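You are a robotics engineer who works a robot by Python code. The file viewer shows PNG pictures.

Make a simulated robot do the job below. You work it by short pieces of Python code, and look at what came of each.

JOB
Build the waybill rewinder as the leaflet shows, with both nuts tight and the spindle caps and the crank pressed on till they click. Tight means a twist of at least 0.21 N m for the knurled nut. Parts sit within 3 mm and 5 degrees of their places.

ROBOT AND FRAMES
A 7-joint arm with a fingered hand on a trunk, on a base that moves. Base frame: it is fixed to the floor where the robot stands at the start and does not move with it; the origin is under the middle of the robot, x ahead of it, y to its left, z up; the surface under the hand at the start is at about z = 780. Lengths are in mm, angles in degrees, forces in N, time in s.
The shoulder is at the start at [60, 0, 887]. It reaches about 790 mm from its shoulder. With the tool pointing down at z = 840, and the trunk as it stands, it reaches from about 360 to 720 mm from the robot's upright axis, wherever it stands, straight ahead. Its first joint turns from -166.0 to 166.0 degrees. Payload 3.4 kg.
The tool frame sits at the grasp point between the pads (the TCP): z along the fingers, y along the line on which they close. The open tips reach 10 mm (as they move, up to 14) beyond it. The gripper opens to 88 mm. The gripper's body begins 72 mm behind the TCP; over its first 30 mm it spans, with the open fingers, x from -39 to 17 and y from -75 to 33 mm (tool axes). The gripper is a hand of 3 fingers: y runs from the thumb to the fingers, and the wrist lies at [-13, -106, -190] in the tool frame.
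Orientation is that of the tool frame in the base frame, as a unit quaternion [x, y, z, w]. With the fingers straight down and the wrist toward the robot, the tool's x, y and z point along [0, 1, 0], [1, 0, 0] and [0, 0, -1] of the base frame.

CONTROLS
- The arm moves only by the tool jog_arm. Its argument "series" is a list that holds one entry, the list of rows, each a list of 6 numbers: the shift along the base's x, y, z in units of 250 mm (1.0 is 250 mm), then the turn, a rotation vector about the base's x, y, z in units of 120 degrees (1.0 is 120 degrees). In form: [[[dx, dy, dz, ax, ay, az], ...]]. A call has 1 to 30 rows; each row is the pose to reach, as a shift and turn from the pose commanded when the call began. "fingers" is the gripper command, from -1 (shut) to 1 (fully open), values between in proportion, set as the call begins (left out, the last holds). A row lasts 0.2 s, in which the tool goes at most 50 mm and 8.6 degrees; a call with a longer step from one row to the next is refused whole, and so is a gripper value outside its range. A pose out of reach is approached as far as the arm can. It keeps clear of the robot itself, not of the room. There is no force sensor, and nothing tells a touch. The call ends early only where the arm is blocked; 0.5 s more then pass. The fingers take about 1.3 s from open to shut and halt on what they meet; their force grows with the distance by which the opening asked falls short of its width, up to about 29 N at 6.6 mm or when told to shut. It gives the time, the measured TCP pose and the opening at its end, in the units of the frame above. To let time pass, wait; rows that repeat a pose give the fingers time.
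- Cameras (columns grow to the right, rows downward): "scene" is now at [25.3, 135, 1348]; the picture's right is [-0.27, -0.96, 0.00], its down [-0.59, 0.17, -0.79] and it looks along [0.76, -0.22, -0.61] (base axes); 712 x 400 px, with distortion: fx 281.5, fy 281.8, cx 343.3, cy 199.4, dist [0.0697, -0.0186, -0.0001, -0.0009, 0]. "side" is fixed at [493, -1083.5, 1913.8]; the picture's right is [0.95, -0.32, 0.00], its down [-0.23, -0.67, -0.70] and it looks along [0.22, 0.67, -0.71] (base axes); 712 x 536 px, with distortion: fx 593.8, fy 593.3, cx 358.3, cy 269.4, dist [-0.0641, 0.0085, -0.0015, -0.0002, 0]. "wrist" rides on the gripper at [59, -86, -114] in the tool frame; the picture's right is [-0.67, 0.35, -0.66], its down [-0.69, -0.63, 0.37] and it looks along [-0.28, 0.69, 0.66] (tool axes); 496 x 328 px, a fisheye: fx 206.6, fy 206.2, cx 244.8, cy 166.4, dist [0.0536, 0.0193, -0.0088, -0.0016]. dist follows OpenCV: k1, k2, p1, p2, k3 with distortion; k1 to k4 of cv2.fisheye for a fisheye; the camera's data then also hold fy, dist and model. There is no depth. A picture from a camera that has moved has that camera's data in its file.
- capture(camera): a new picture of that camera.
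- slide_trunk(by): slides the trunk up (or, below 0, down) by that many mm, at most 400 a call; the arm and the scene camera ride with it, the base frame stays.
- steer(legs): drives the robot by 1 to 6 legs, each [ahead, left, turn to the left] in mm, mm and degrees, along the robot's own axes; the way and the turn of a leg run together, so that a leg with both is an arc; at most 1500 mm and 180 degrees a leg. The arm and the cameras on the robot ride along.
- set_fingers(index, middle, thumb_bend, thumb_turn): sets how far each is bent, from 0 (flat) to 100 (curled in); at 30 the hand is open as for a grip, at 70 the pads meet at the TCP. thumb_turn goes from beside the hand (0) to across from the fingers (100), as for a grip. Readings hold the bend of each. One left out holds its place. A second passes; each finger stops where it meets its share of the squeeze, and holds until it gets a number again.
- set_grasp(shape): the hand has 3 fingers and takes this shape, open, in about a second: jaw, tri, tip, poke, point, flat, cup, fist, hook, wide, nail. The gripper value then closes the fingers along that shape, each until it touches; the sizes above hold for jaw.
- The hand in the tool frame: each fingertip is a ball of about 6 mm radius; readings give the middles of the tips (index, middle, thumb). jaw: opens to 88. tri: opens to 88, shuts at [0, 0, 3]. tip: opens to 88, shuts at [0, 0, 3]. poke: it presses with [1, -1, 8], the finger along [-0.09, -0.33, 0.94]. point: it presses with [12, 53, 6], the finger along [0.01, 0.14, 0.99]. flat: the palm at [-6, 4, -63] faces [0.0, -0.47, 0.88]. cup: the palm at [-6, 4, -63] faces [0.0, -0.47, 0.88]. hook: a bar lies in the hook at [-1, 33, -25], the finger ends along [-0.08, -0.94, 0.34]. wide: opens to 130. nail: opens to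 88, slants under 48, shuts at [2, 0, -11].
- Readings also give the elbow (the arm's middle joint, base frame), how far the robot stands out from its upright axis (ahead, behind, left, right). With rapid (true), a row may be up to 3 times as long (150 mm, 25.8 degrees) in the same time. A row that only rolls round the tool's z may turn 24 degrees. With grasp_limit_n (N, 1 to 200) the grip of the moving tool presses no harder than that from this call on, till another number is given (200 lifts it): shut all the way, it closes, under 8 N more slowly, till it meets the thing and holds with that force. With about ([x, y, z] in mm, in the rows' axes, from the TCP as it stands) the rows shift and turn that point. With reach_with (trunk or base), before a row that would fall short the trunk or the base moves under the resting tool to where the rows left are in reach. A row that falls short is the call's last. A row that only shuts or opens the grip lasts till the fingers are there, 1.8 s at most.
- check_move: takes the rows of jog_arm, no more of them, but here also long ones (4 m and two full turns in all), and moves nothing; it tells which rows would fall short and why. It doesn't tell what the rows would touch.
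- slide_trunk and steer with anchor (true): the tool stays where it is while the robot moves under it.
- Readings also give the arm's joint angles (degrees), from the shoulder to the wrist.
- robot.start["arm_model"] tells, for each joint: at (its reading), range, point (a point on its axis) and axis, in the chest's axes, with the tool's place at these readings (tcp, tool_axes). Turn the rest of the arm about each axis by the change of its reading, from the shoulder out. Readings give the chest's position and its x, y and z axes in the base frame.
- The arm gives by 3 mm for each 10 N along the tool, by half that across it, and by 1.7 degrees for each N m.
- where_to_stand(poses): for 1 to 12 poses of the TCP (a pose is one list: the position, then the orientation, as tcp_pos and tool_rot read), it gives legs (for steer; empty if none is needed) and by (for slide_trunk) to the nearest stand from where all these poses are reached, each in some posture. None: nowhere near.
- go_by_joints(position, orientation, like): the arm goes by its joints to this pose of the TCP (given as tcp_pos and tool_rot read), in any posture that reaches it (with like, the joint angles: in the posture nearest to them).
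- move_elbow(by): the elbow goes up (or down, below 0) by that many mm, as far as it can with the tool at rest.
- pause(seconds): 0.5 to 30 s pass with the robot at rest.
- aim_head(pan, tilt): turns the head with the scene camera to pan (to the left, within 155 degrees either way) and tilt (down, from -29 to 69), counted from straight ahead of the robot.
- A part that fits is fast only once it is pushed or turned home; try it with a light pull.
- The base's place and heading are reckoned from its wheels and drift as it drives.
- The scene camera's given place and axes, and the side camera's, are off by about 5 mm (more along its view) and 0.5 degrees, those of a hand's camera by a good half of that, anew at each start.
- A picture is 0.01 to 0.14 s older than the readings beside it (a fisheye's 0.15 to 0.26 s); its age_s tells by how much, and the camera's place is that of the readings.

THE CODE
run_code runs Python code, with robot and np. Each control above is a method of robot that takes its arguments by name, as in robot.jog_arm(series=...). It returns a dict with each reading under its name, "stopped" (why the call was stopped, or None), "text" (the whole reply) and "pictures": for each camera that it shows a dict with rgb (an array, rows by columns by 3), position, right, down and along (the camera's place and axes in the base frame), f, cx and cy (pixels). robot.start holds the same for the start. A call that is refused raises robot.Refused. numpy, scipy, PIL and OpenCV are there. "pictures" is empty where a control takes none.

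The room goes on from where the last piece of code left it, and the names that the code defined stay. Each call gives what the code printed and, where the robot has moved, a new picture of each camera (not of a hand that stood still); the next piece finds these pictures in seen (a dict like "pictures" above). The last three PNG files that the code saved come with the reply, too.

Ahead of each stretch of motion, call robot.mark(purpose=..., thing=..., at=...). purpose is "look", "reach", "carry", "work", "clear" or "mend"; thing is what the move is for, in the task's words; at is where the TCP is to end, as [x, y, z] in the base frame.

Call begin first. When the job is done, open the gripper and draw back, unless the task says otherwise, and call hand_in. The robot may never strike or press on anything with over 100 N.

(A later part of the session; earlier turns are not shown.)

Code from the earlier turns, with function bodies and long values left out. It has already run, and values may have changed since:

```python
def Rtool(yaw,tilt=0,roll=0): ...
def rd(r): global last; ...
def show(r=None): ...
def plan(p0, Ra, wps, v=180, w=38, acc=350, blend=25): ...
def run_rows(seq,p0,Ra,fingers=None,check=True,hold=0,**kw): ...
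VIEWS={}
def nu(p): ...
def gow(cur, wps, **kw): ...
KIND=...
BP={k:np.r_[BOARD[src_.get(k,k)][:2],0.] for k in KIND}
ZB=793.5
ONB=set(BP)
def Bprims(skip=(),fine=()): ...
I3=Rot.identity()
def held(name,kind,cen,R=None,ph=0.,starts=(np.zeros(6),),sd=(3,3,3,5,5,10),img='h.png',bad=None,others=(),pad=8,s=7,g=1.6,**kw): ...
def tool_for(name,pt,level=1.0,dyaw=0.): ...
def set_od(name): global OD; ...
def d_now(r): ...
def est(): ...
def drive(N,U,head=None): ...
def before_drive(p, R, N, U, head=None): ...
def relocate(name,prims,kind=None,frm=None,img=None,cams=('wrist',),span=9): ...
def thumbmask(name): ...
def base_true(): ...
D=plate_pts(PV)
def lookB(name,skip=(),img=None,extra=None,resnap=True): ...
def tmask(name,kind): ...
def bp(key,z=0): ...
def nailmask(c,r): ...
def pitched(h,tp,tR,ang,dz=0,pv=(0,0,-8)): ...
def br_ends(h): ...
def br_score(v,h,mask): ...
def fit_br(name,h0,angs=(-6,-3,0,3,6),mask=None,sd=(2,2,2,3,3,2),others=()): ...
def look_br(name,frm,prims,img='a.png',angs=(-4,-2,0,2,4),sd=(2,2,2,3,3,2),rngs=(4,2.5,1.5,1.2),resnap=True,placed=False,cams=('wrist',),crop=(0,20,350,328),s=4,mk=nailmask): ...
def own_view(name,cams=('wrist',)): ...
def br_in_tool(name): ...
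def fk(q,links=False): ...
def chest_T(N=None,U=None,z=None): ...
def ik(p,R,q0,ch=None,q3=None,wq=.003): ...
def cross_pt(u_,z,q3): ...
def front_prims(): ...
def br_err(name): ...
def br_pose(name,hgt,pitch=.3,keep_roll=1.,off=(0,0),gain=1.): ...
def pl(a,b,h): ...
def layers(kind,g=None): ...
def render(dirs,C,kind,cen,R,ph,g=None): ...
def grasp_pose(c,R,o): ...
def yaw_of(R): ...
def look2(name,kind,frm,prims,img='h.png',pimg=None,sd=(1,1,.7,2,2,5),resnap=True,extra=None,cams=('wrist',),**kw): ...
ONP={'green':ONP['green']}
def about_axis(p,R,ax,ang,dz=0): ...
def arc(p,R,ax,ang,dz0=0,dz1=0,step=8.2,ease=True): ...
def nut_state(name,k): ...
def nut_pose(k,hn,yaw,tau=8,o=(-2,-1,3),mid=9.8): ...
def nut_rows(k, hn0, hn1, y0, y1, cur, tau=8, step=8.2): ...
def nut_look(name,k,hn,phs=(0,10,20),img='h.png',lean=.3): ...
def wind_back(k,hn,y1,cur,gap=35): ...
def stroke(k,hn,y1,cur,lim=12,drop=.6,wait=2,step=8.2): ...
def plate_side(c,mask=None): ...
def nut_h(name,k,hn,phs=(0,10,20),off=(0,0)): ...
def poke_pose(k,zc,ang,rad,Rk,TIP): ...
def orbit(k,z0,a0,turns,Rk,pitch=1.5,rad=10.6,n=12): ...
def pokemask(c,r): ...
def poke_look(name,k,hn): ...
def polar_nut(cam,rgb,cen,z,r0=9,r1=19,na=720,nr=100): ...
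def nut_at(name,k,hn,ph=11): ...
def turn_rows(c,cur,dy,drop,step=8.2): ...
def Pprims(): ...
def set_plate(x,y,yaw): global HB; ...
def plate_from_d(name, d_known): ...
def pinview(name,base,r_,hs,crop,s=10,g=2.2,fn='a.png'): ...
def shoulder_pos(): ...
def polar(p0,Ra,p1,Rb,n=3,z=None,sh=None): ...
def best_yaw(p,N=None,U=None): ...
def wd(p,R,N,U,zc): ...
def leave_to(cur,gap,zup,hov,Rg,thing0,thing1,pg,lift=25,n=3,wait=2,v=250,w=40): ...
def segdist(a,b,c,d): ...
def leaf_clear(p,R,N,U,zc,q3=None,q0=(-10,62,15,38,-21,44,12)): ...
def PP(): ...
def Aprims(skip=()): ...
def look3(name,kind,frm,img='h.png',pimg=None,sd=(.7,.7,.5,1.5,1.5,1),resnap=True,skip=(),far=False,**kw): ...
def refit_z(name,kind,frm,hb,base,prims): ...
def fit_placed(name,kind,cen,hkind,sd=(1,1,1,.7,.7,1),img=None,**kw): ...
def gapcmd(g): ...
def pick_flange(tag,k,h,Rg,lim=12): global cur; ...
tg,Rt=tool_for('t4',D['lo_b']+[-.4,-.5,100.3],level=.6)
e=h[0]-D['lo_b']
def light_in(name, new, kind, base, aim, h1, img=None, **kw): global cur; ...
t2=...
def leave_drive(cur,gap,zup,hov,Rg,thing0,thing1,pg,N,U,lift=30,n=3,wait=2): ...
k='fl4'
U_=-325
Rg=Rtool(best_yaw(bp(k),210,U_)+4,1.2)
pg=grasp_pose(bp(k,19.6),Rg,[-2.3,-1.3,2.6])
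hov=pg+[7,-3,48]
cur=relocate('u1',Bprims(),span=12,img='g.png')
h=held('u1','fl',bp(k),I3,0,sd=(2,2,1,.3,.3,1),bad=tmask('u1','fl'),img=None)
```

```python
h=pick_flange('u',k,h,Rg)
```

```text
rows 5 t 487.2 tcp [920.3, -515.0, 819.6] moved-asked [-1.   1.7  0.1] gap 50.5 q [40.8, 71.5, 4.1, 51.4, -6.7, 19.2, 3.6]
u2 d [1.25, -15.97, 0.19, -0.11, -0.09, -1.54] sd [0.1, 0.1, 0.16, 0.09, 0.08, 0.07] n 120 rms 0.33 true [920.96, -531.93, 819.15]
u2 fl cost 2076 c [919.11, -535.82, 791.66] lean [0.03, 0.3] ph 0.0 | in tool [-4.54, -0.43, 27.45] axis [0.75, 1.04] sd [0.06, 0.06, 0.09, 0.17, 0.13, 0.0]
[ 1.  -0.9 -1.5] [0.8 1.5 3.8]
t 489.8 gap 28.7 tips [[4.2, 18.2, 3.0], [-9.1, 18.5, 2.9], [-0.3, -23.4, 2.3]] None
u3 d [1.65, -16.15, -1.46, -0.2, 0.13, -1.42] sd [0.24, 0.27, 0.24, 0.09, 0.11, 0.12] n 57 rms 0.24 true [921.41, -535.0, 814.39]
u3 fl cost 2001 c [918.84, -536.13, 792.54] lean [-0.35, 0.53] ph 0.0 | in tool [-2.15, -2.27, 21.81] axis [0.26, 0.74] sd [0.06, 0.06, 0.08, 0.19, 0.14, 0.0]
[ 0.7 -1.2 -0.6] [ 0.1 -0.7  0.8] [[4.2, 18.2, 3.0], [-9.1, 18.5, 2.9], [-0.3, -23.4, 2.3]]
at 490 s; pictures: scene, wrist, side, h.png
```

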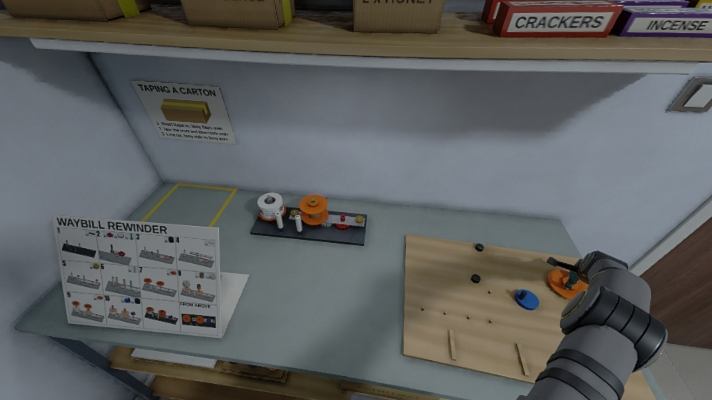

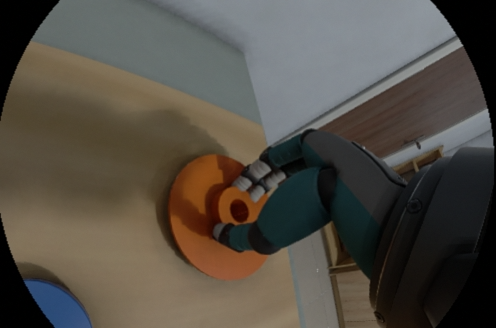

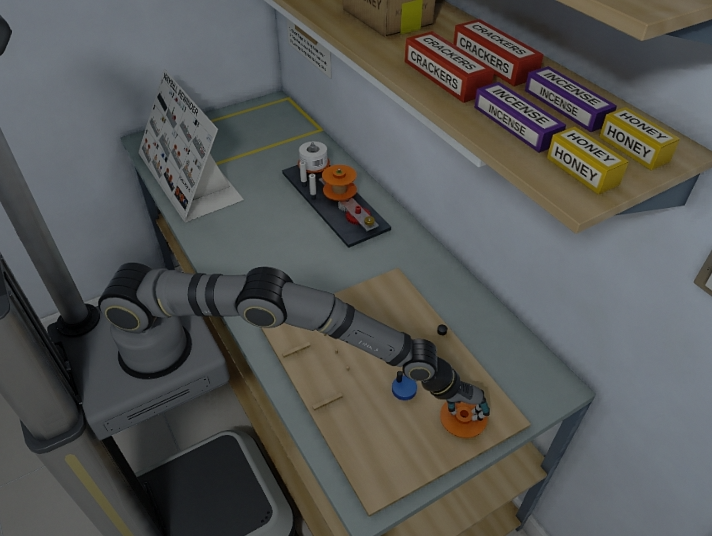

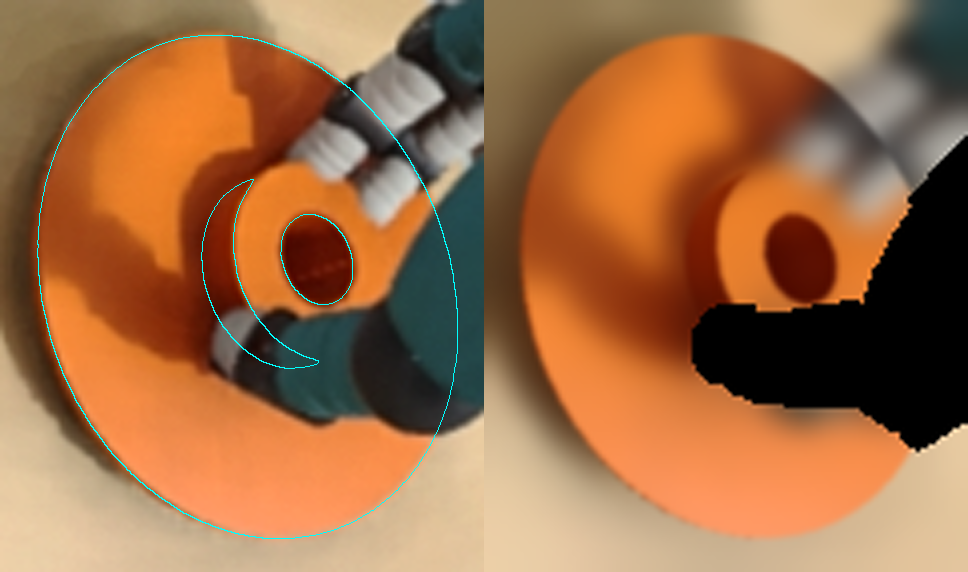

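```python
ONB.discard(k); U_=108
set_od('t8'); cur=est(); print(nu(base_true()[0]),base_true()[1])
y=best_yaw(D['sup_t'],213,U_)+9; Rt=Rtool(y,0.8); o_=VIEWS['u3']['inhand'][0]; tg=D['sup_t']+[0,0,18]-Rt.apply(o_)
robot.mark(purpose='carry',thing='top flange for the supply spindle',at=[float(x) for x in tg-[0,0,50]])
pb,Rb=before_drive(tg,Rt,215,U_); up=cur[0]+[0,0,70]
r=gow(cur,[(cur[0]+[0,0,22],None,70),(up,None)]+polar(up+[0,0,15],cur[1],pb,Rb,3)+[(pb,Rb)],v=250,w=38,blend=40)
r=drive(215,U_); show(r)
cur=look3('u4','fl','u3',far=True,pimg='g.png',sd=(1,1,1,2,2,1),s=4); h=VIEWS['u4']['held']; print(h[0]-D['sup_t'],last['fingertips'],nu(base_true()[0]))
```

```text
[ 210.8 -326.3    0.2] 12.667577293287472
rows 17 t 494.4 tcp [950.7, 16.8, 936.4] moved-asked [ 2.5 -0.7 -2.3] gap 27.7 q [-3.7, 69.6, 13.9, 32.8, -11.4, 40.7, -3.3]
drove [3.6, 433.7] 0.0 -> nu [217.5 116.2] 12.93 t 496.9 None
t 496.9 tcp [851.6, 451.5, 937.2] rot [0.521, 0.854, 0.004, 0.004] gap 26.2 bend [59.0, 59.0, 55.0, 100.0] 
  q [-3.6, 69.6, 13.9, 32.9, -11.3, 40.7, -3.4] base [173.9, 166.0, 13.7] chest [177.1, 168.8, 1095.0] stopped None
u4 d [11.05, -20.72, -0.77, -0.25, -0.1, -0.84] sd [0.15, 0.14, 0.21, 0.08, 0.07, 0.06] n 376 rms 0.33 true [862.97, 429.15, 936.65]
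u4 fl cost 2060 c [861.79, 425.25, 914.86] lean [-0.5, 1.72] ph 0.0 | in tool [-2.81, -3.04, 21.77] axis [1.35, 0.97] sd [0.05, 0.05, 0.06, 0.14, 0.14, 0.0]
[ 4.5  2.7 15.4] [[5.5, 17.4, 4.1], [-9.8, 17.7, 2.8], [0.8, -24.2, 2.5]] [213.6 113.3  -0.8]
at 497 s; pictures: scene, wrist, side, g.png, h.png
```

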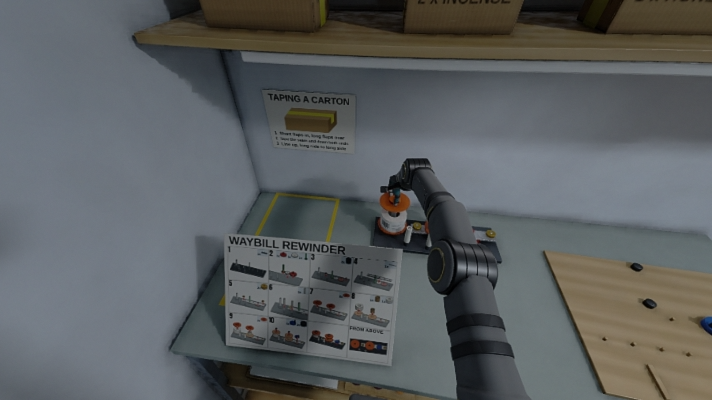

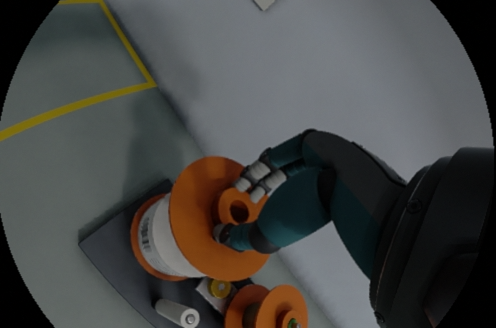

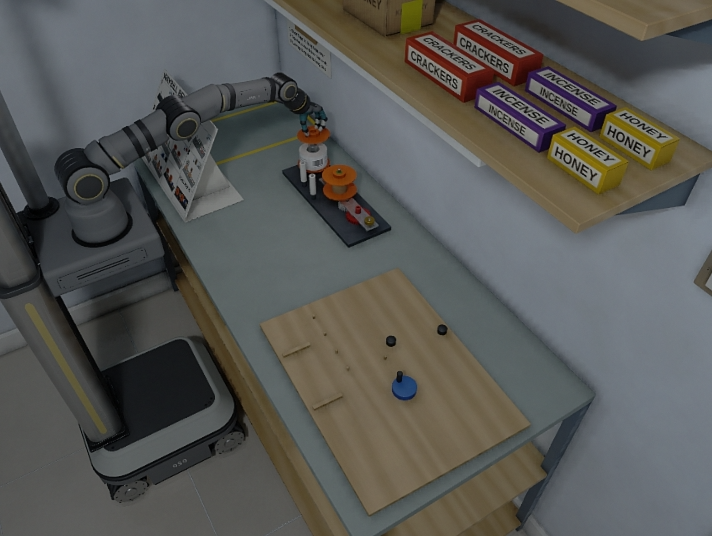

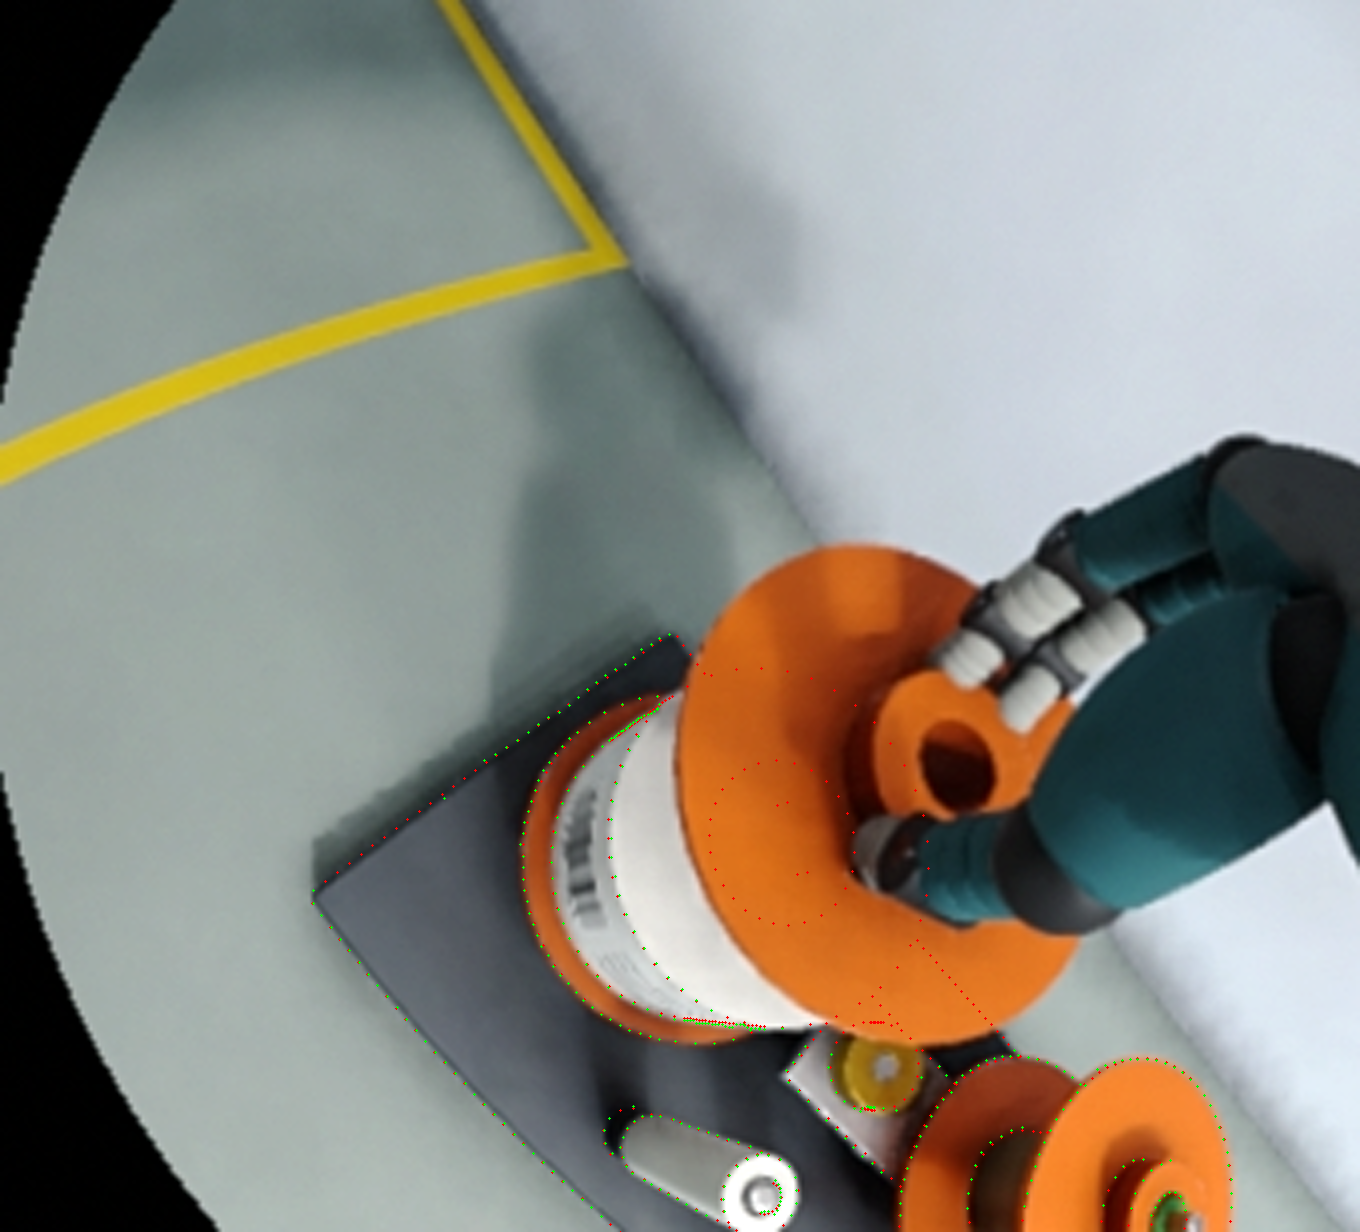

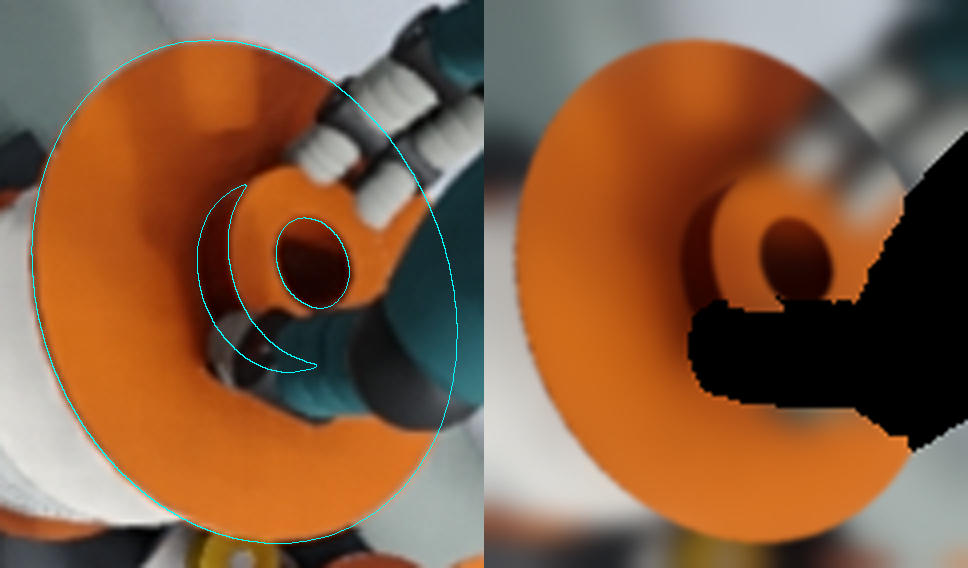

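```python
tg,Rt=tool_for('u4',D['sup_t']+[-.5,-1.5,3.0],level=.6)
r=gow(cur,[(tg,Rt)],v=55,hold=1)
cur=look3('u5','fl','u4',s=4,img=None); h=VIEWS['u5']['held']; e=h[0]-D['sup_t']; print(e,last['fingertips'])
assert np.hypot(*e[:2])<5 and e[2]>0
tg,Rt=tool_for('u5',D['sup_b']+[-.8,-.1,100.6],level=.5)
r=gow(cur,[(tg+[0,0,5.5],Rt),(tg,Rt)],v=25,blend=1.5,hold=1)
cur=look3('u6','fl','u5',s=4); h=VIEWS['u6']['held']; print(h[0]-D['sup_b'],last['fingertips'])
```

```text
rows 3 t 498.8 tcp [846.9, 446.3, 923.7] moved-asked [ 0.1 -0.6 -1.1] gap 26.2 q [-2.1, 67.2, 14.4, 40.0, -10.7, 36.1, -3.4]
u5 d [10.76, -20.3, -1.42, -0.04, 0.03, -0.85] sd [0.14, 0.14, 0.2, 0.08, 0.07, 0.06] n 325 rms 0.27 true [857.36, 426.49, 922.81]
u5 fl cost 2078 c [855.9, 422.99, 901.0] lean [0.16, -0.02] ph 0.0 | in tool [-2.79, -3.17, 21.74] axis [0.69, 0.96] sd [0.05, 0.06, 0.07, 0.15, 0.13, 0.0]
[-1.4  0.4  1.6] [[5.5, 17.4, 4.1], [-9.8, 17.7, 2.8], [0.8, -24.2, 2.5]]
rows 2 t 499.6 tcp [847.1, 445.5, 917.8] moved-asked [-0.4 -0.3  0.6] gap 26.2 q [-2.1, 68.2, 14.5, 39.3, -10.7, 35.9, -3.7]
u6 d [10.83, -19.13, 0.26, -0.07, 0.05, -0.86] sd [0.13, 0.13, 0.19, 0.07, 0.07, 0.06] n 320 rms 0.27 true [858.44, 425.82, 918.9]
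u6 fl cost 2092 c [857.08, 422.24, 897.07] lean [-0.09, 0.15] ph 0.0 | in tool [-2.9, -3.11, 21.76] axis [0.94, 0.77] sd [0.05, 0.05, 0.07, 0.14, 0.13, 0.0]
[ -0.3  -0.3 103.1] [[5.5, 17.4, 4.1], [-9.8, 17.7, 2.8], [0.8, -24.2, 2.5]]
at 500 s; pictures: scene, wrist, side, h.png
```

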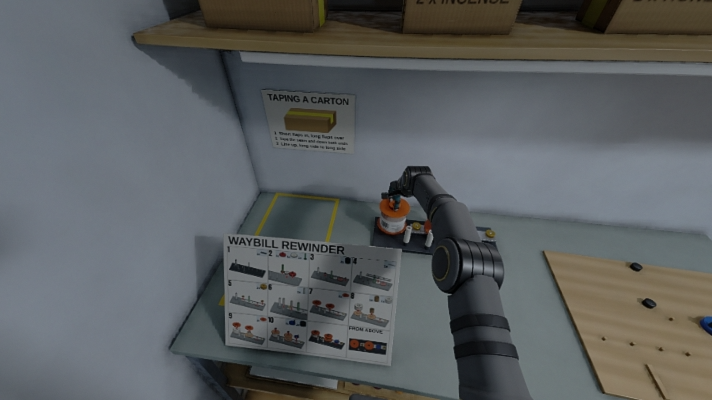

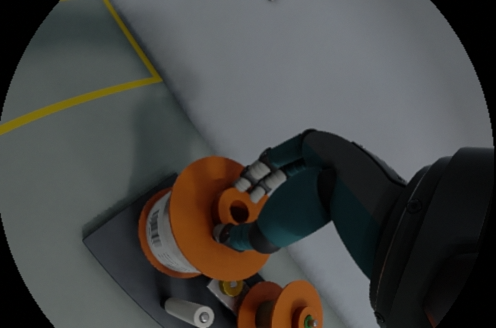

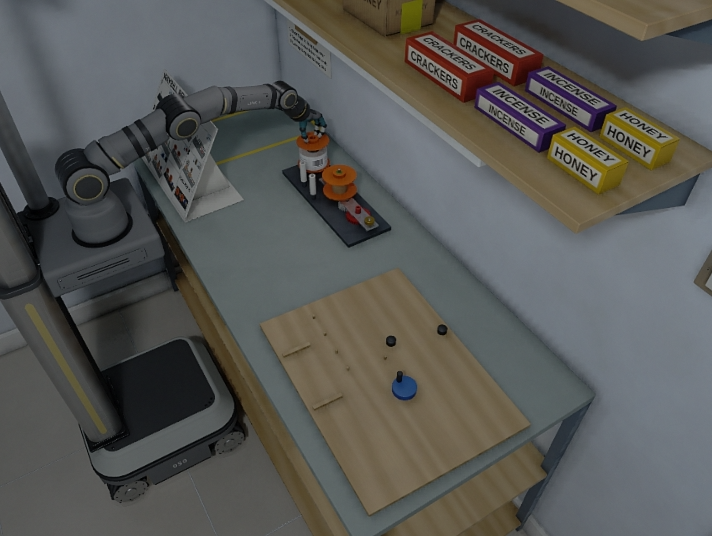

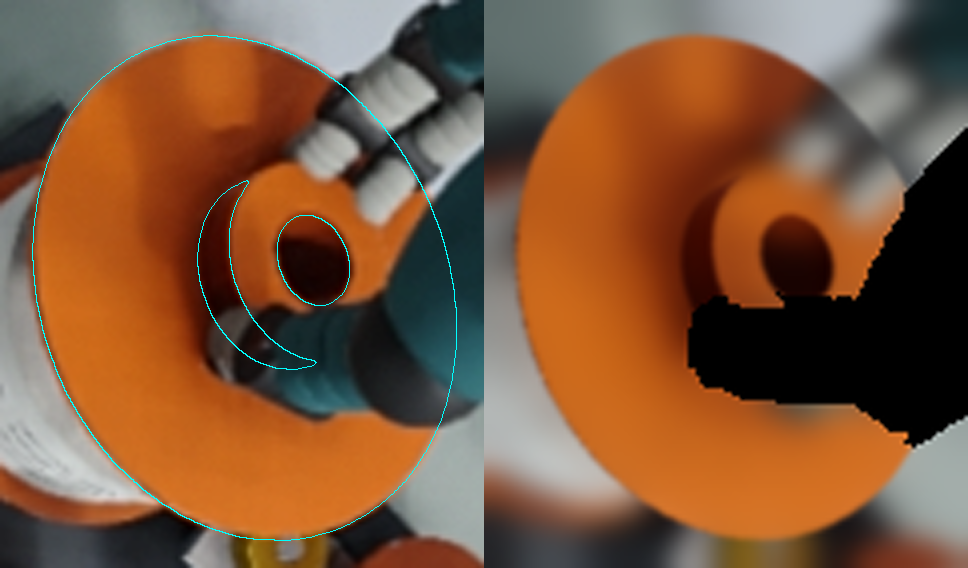

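```python
h=light_in('u6','u7','fl',D['sup_b'],np.array([-.8,.1]),96.8,s=4,img=None)
```

```text
u7 d [11.76, -18.97, -0.42, -0.06, -0.04, -0.81] sd [0.13, 0.14, 0.2, 0.08, 0.07, 0.06] n 308 rms 0.29 true [857.9, 426.42, 911.59]
u7 fl cost 2092 c [856.18, 423.14, 889.72] lean [-0.09, 0.05] ph 0.0 | in tool [-2.49, -3.27, 21.8] axis [0.91, 0.66] sd [0.06, 0.05, 0.07, 0.15, 0.13, 0.0]
part [-1.1  0.6 95.8] short [ 0.   0.2 -1. ] [[5.5, 17.4, 4.1], [-9.8, 17.7, 2.8], [0.7, -23.5, 3.7]]
at 501 s; pictures: scene, wrist, side
```

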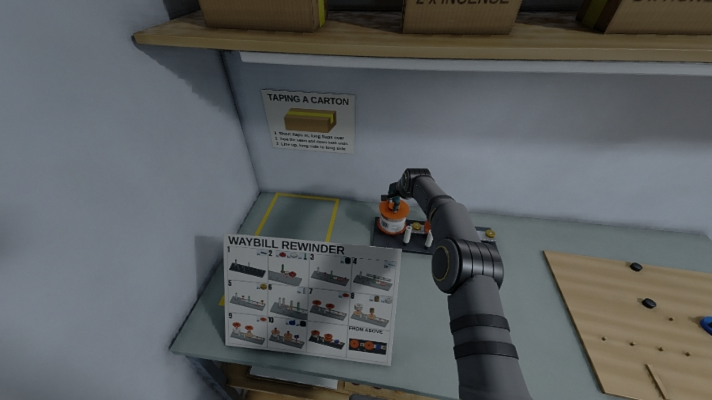

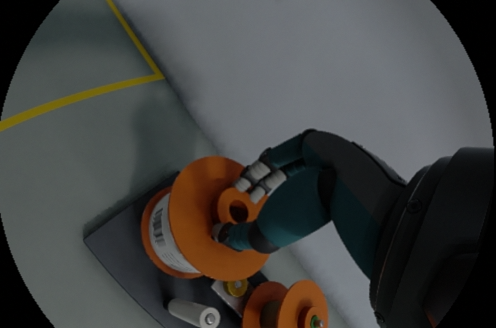

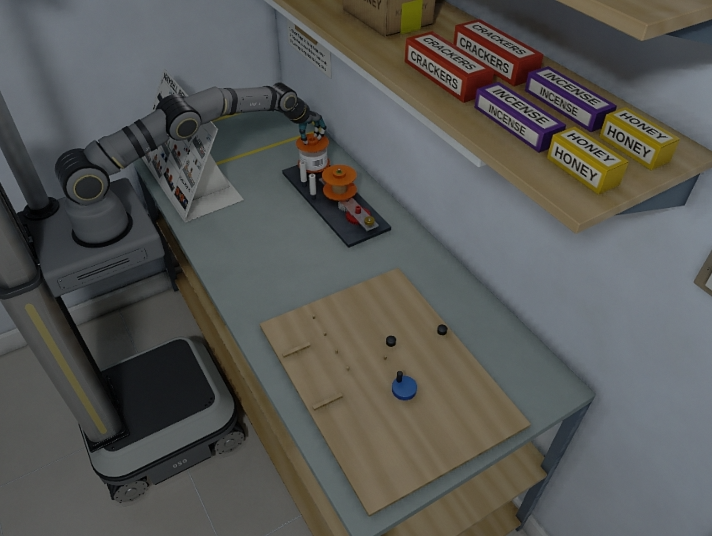

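```python
t2=cur[0]+[0.4,-0.4,80.8-(h[0][2]-793.94)]
r=gow(cur,[(t2+[0,0,5],None,35),(t2,None,15)],hold=1,blend=1)
cur=look3('u8','fl','u7',s=4,img=None); h=VIEWS['u8']['held']; print(h[0]-D['sup_b'],cur[0]-t2,last['fingertips'])
if h[0][2]-793.94<82.3:
    t2=cur[0]+[0,0,73.4-(h[0][2]-793.94)]
    r=gow(cur,[(t2,None,20)],hold=1)
    cur=look3('u9','fl','u8',s=4); h=VIEWS['u9']['held']; print(h[0]-D['sup_b'],cur[0]-t2,last['fingertips'])
```

```text
rows 4 t 502.1 tcp [847.4, 445.9, 897.7] moved-asked [ 0.4 -0.6  1.9] gap 25.3 q [-2.3, 70.3, 14.2, 39.3, -10.8, 33.8, -3.7]
u8 d [10.31, -19.27, 0.68, -0.02, 0.02, -0.73] sd [0.12, 0.13, 0.2, 0.08, 0.06, 0.06] n 287 rms 0.33 true [858.33, 426.14, 897.57]
u8 fl cost 2407 c [856.68, 422.94, 875.53] lean [0.17, -0.05] ph 0.0 | in tool [-2.45, -3.19, 21.97] axis [0.69, 0.88] sd [0.06, 0.05, 0.07, 0.13, 0.13, 0.0]
[-0.7  0.4 81.6] [0.  0.1 1. ] [[5.5, 17.4, 4.1], [-9.8, 18.3, 3.0], [0.7, -23.5, 3.7]]
rows 3 t 503.3 tcp [846.7, 445.4, 889.8] moved-asked [-0.7 -0.5  0.3] gap 26.1 q [-2.3, 71.1, 14.2, 39.2, -10.8, 33.2, -3.8]
u9 d [11.94, -18.67, -0.26, -0.02, -0.02, -0.88] sd [0.11, 0.12, 0.2, 0.08, 0.06, 0.05] n 279 rms 0.32 true [858.22, 425.72, 889.77]
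u9 fl cost 2317 c [856.58, 422.52, 867.65] lean [0.74, -0.23] ph 0.0 | in tool [-2.44, -3.18, 22.05] axis [0.25, 1.31] sd [0.06, 0.06, 0.09, 0.15, 0.16, 0.0]
[-0.8 -0.  73.7] [-0.1 -0.4  0.4] [[5.2, 16.6, 3.2], [-10.3, 17.5, 4.2], [0.5, -23.4, 3.1]]
at 503 s; pictures: scene, wrist, side, h.png
```

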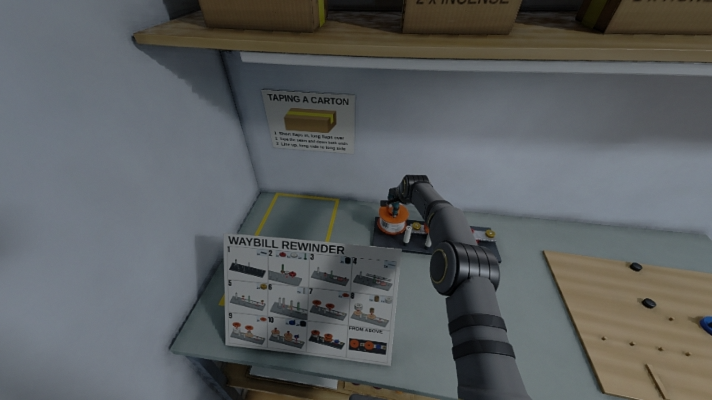

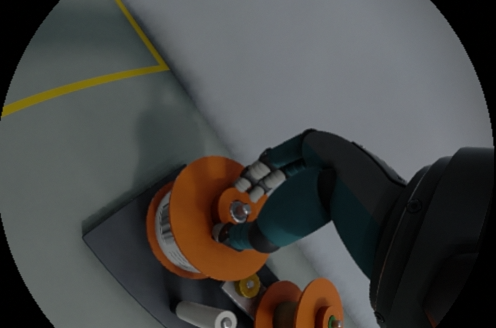

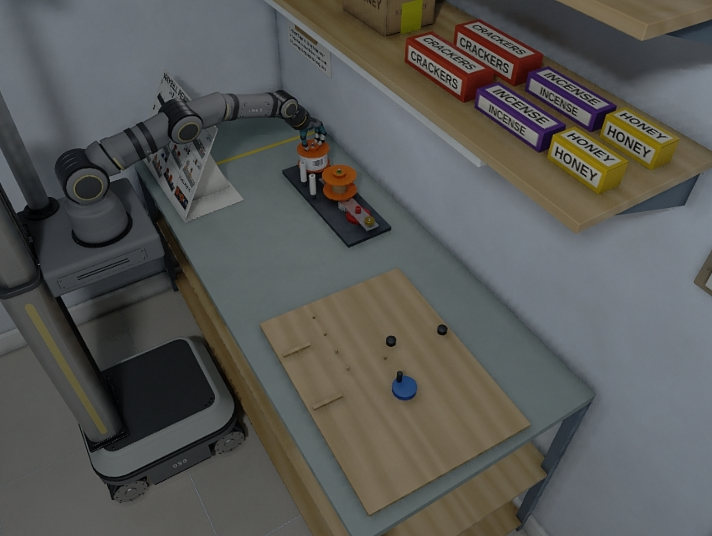

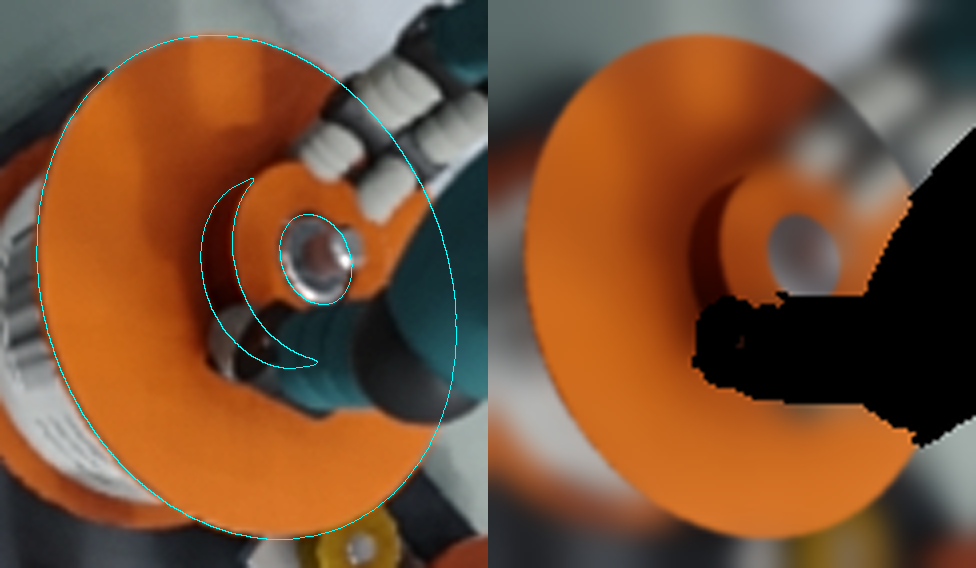

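```python
ONP['fl4']=(D['sup_b']+[-.2,0,73.1],I3,0.)
KIND.setdefault('cap1','cap'); KIND.setdefault('cap2','cap'); KIND.setdefault('crank','crank')
k='cap2'; U_=-275; Rg=Rtool(best_yaw(bp(k),212,U_)+4,3.0); pg=grasp_pose(bp(k,7.8),Rg,[-2.2,-1.3,2.7]); hov=pg+[6,-3,50]
print(wd(pg,Rg,209,U_+5,1097))
r=leave_drive(cur,48,916,hov,Rg,'top flange for the supply spindle','first spindle cap',pg,212,U_,lift=60,n=3) if False else None
pb,Rb=before_drive(hov,Rg,212,U_); print(nu(pb))
```

```text
555.655630900674
[ 894.1 -120.2  853.7]
at 503 s; pictures: none, as the robot has not moved
```

```python
hov=pg+[6,-3,85]
r=leave_drive(cur,46,916,hov,Rg,'top flange for the supply spindle','first spindle cap',pg,212,U_,lift=36,n=3)
cur=relocate('k1',Bprims(),span=12,img='g.png')
h=held('k1','cap',bp(k),I3,0,sd=(2,2,.2,.3,.3,1),bad=thumbmask('k1'),s=8); print(h[0]-bp(k),cur[0]-pg)
```

```text
t 507.5 tcp [887.4, 100.3, 886.9] rot [0.758, 0.652, 0.019, 0.021] gap 45.8 bend [49.0, 49.0, 50.0, 100.0] 
  q [23.4, 63.8, 3.2, 53.1, -5.9, 23.0, 3.9] base [177.0, 165.1, 13.7] chest [177.4, 166.0, 1095.8] stopped None
drove [-3.6, -388.0] 0.0 -> nu [ 210.4 -271.7] 12.76 t 510.0 None
t 510.0 tcp [973.8, -275.8, 886.9] rot [0.758, 0.652, 0.019, 0.021] gap 45.8 bend [49.0, 49.0, 50.0, 100.0] 
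  q [23.3, 63.7, 3.2, 53.1, -5.9, 23.0, 3.9] base [264.7, -207.4, 13.5] chest [262.6, -209.6, 1096.1] stopped None
k1 d [0.03, -21.99, -0.34, -0.29, 0.05, -1.36] sd [0.58, 0.33, 0.96, 0.14, 0.19, 0.08] n 90 rms 0.18 true [973.98, -298.18, 886.76]
  drift [-0.79, -1.44, -0.08, -0.34, 0.05, -0.47]
  base [ 211.2 -267.3] 12.29
k1 cap cost 197 c [973.55, -299.87, 793.08] lean [0.2, -0.1] ph 0.0 | in tool [-1.46, -5.4, 93.54] axis [-0.23, 3.44] sd [0.17, 0.2, 0.15, 0.13, 0.11, 0.0]
[-0.9  0.2 -0.1] [-1.9 -0.1 83.1]
at 510 s; pictures: scene, wrist, side, g.png, h.png
```

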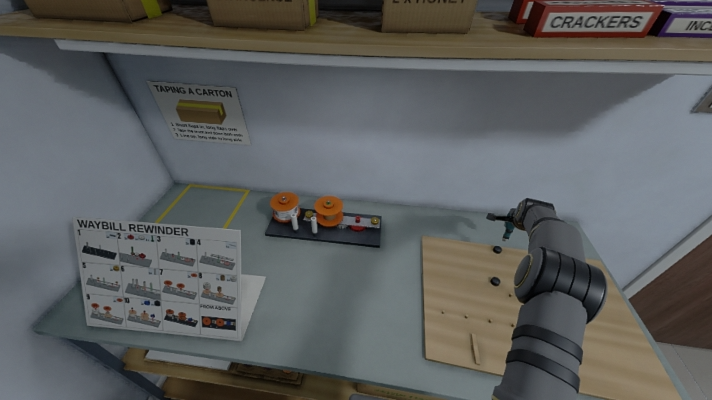

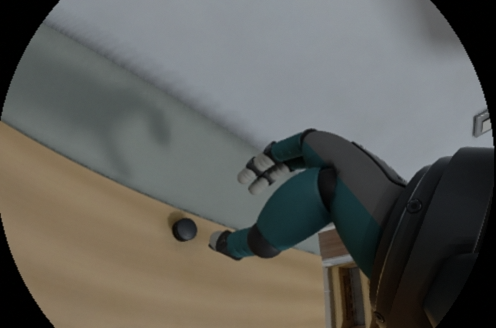

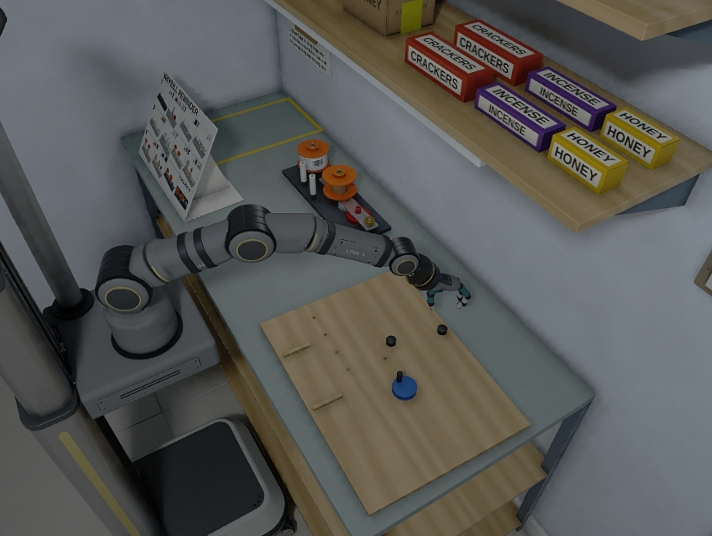

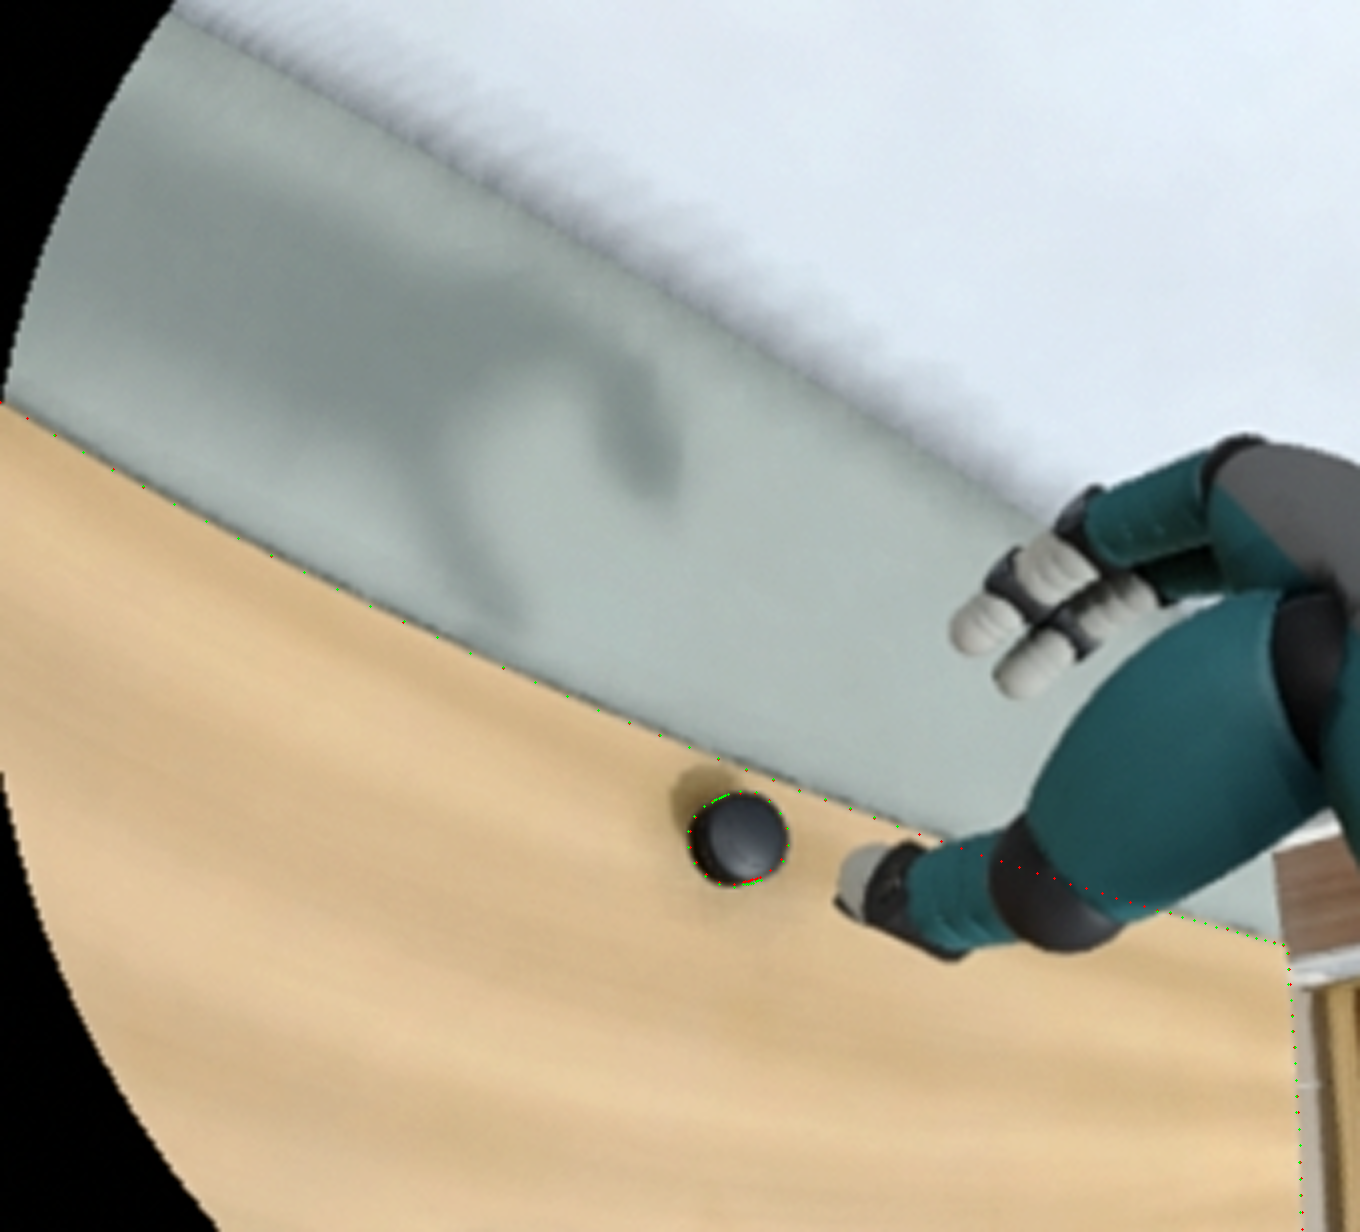

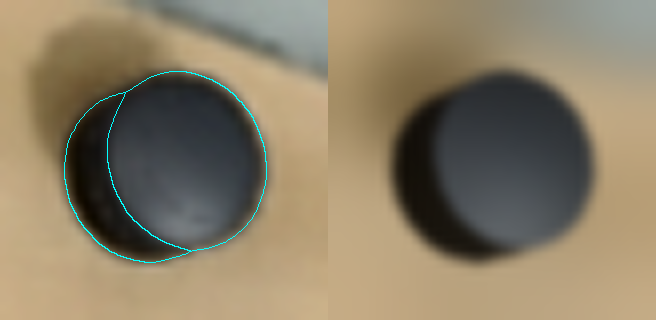

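```python
BP[k][:2]=h[0][:2]; pg=grasp_pose(bp(k,8.0),Rg,[-2.2,-1.3,2.7])
r=gow(cur,[(pg+[0,0,14],Rg)],v=130,hold=1,fingers=gapcmd(35))
cur=lookB('k2',img='g.png')
h=held('k2','cap',bp(k),I3,0,sd=(2,2,.2,.3,.3,1),bad=thumbmask('k2'),s=8); print(h[0]-bp(k),cur[0]-pg)
h2=held('k2','cap',bp(k),I3,0,sd=(3,3,3,.3,.3,1),bad=thumbmask('k2'),img=None); print(h2[0]-bp(k),last['fingertips'])
```

```text
rows 5 t 511.3 tcp [973.5, -274.8, 818.7] moved-asked [-1.4  0.7  0.7] gap 35.7 q [23.2, 74.0, 3.2, 47.5, -6.0, 18.6, 3.2]
k2 d [0.06, -21.36, 1.15, -0.04, -0.01, -1.36] sd [0.52, 0.38, 0.68, 0.1, 0.12, 0.09] n 66 rms 0.17 true [974.31, -296.42, 819.77]
k2 cap cost 155 c [973.43, -299.76, 793.02] lean [0.16, -0.17] ph 0.0 | in tool [-3.41, -1.74, 26.7] axis [-0.19, 3.22] sd [0.17, 0.14, 0.17, 0.26, 0.27, 0.0]
[-0.1  0.1 -0.1] [-0.7  1.5 15.9]
k2 cap cost 152 c [974.23, -300.36, 791.91] lean [0.04, -0.05] ph 0.0 | in tool [-3.87, -0.91, 27.86] axis [-0.09, 3.09] sd [0.17, 0.16, 0.23, 0.26, 0.26, 0.0]
[ 0.7 -0.5 -1.2] [[4.8, 24.3, 2.6], [-9.6, 23.8, 2.7], [0.5, -24.6, 2.0]]
at 511 s; pictures: scene, wrist, side, g.png, h.png
```

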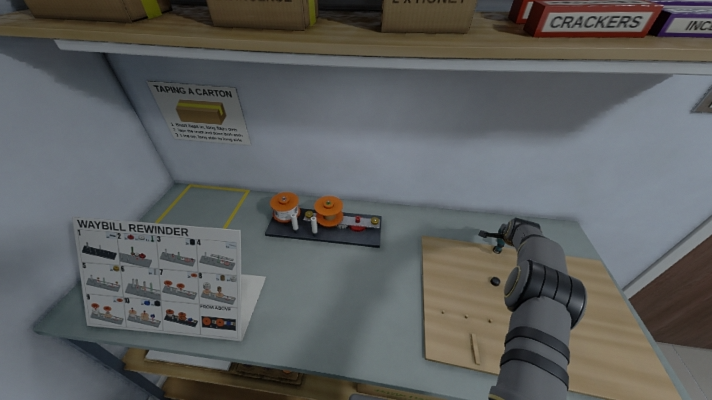

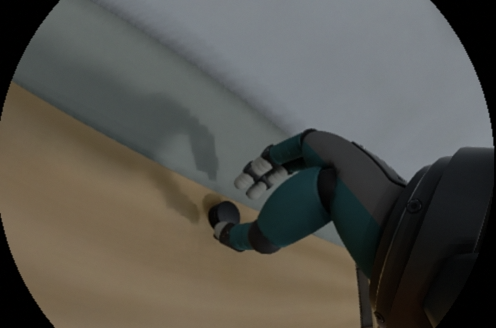

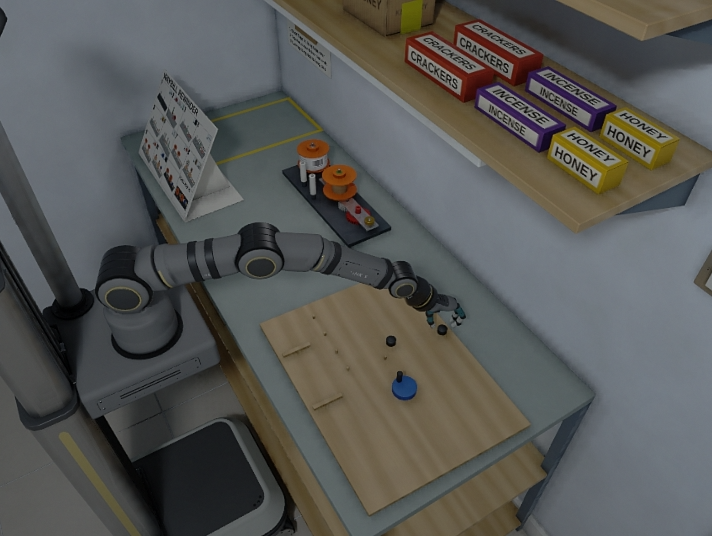

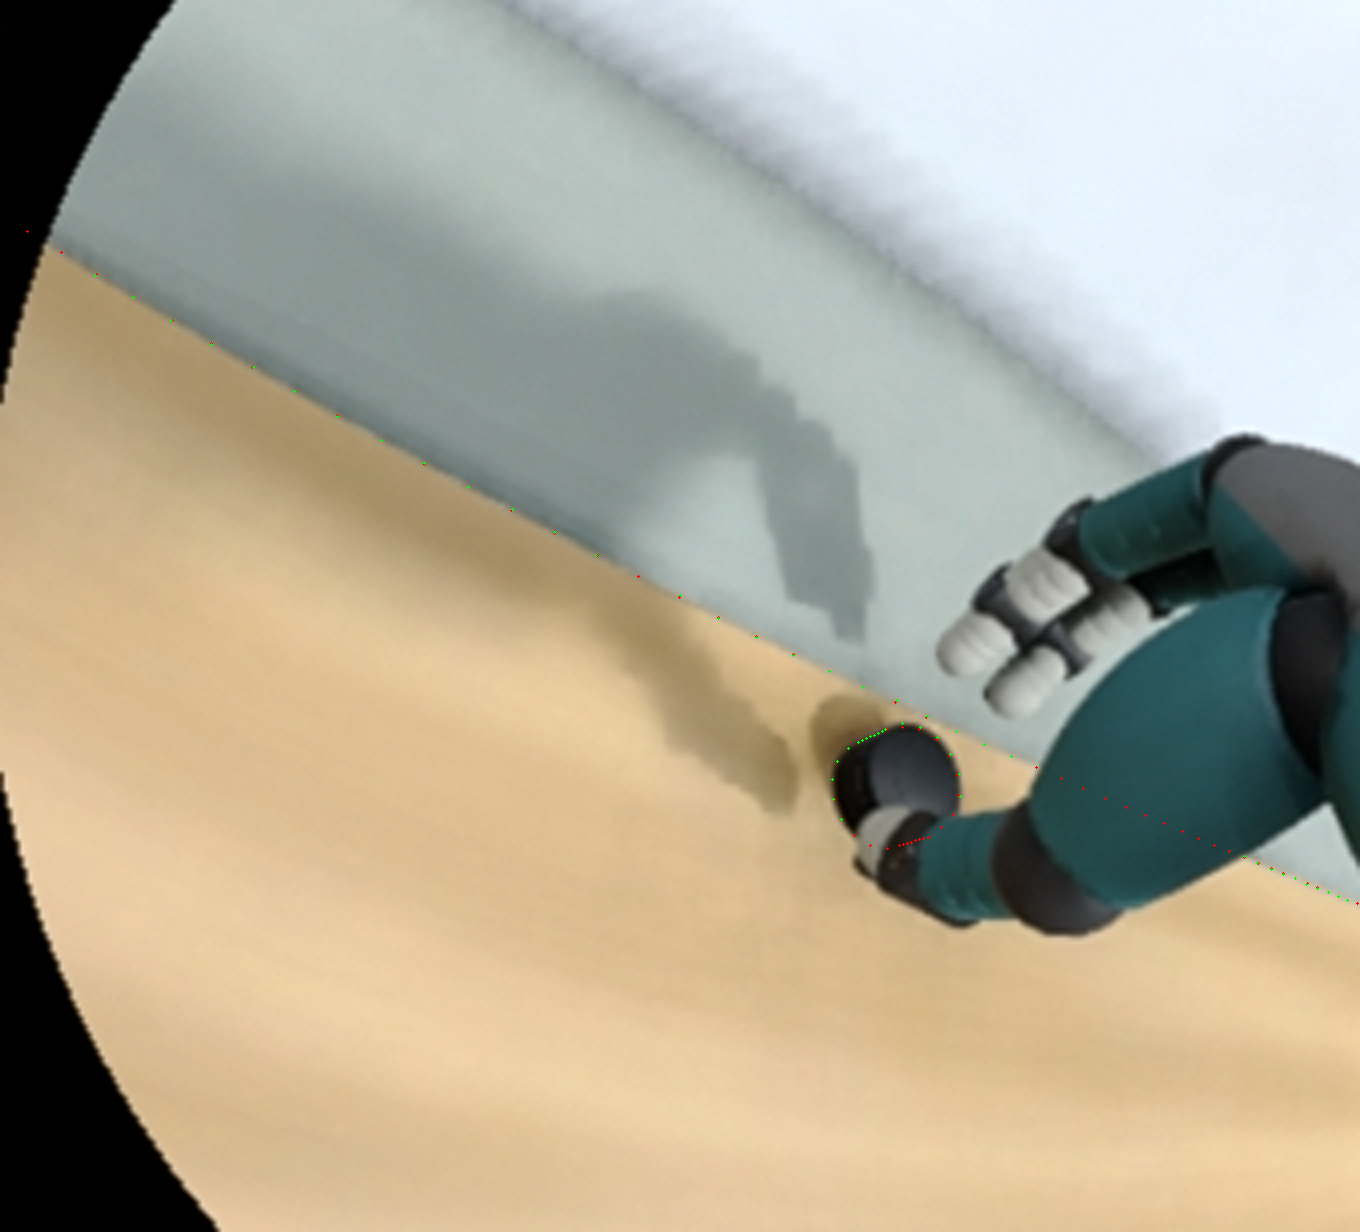

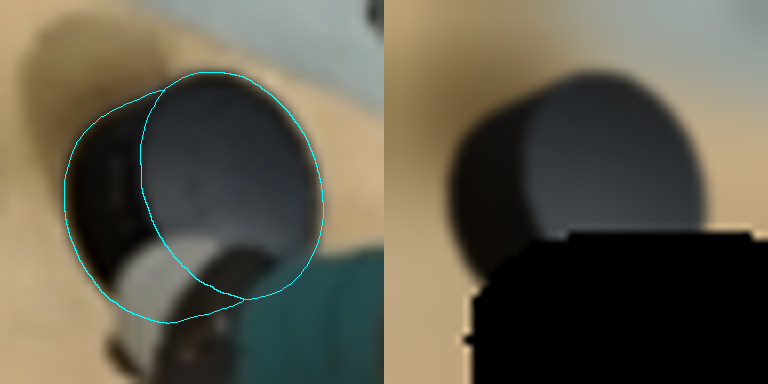

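```python
pg=grasp_pose(np.r_[h[0][:2]+[.2,-.15],ZB+7.9],Rg,[-2.2,-1.3,2.7])
r=gow(cur,[(pg+[0,0,9],Rg),(pg,Rg,40)],v=60,blend=3,hold=1)
cur=lookB('k3')
h=held('k3','cap',bp(k),I3,0,sd=(2,2,.2,.3,.3,1),bad=thumbmask('k3'),s=8); print(h[0]-bp(k),cur[0]-pg)
h2=held('k3','cap',bp(k),I3,0,sd=(3,3,3,.3,.3,1),bad=thumbmask('k3'),img=None); print(h2[0]-bp(k),last['fingertips'])
```

```text
rows 3 t 512.3 tcp [975.1, -278.0, 803.4] moved-asked [ 0.8 -1.7  0.7] gap 35.6 q [23.4, 77.1, 3.4, 44.5, -6.0, 18.3, 2.9]
k3 d [0.7, -22.49, 1.11, 0.06, -0.01, -1.37] sd [0.74, 0.56, 0.95, 0.12, 0.12, 0.11] n 42 rms 0.25 true [976.29, -299.59, 804.63]
k3 cap cost 280 c [973.39, -299.7, 793.02] lean [0.18, -0.26] ph 0.0 | in tool [-0.61, -3.46, 11.44] axis [-0.1, 3.3] sd [0.12, 0.1, 0.15, 0.25, 0.25, 0.0]
[-0.2  0.2 -0.1] [ 1.2 -1.7  0.8]
k3 cap cost 274 c [974.36, -300.46, 791.77] lean [0.04, -0.15] ph 0.0 | in tool [-1.2, -2.44, 12.74] axis [-0.02, 3.13] sd [0.15, 0.12, 0.19, 0.27, 0.26, 0.0]
[ 0.8 -0.6 -1.4] [[4.8, 24.3, 2.6], [-8.5, 22.3, 4.3], [0.5, -24.6, 2.0]]
at 512 s; pictures: scene, wrist, side, h.png
```

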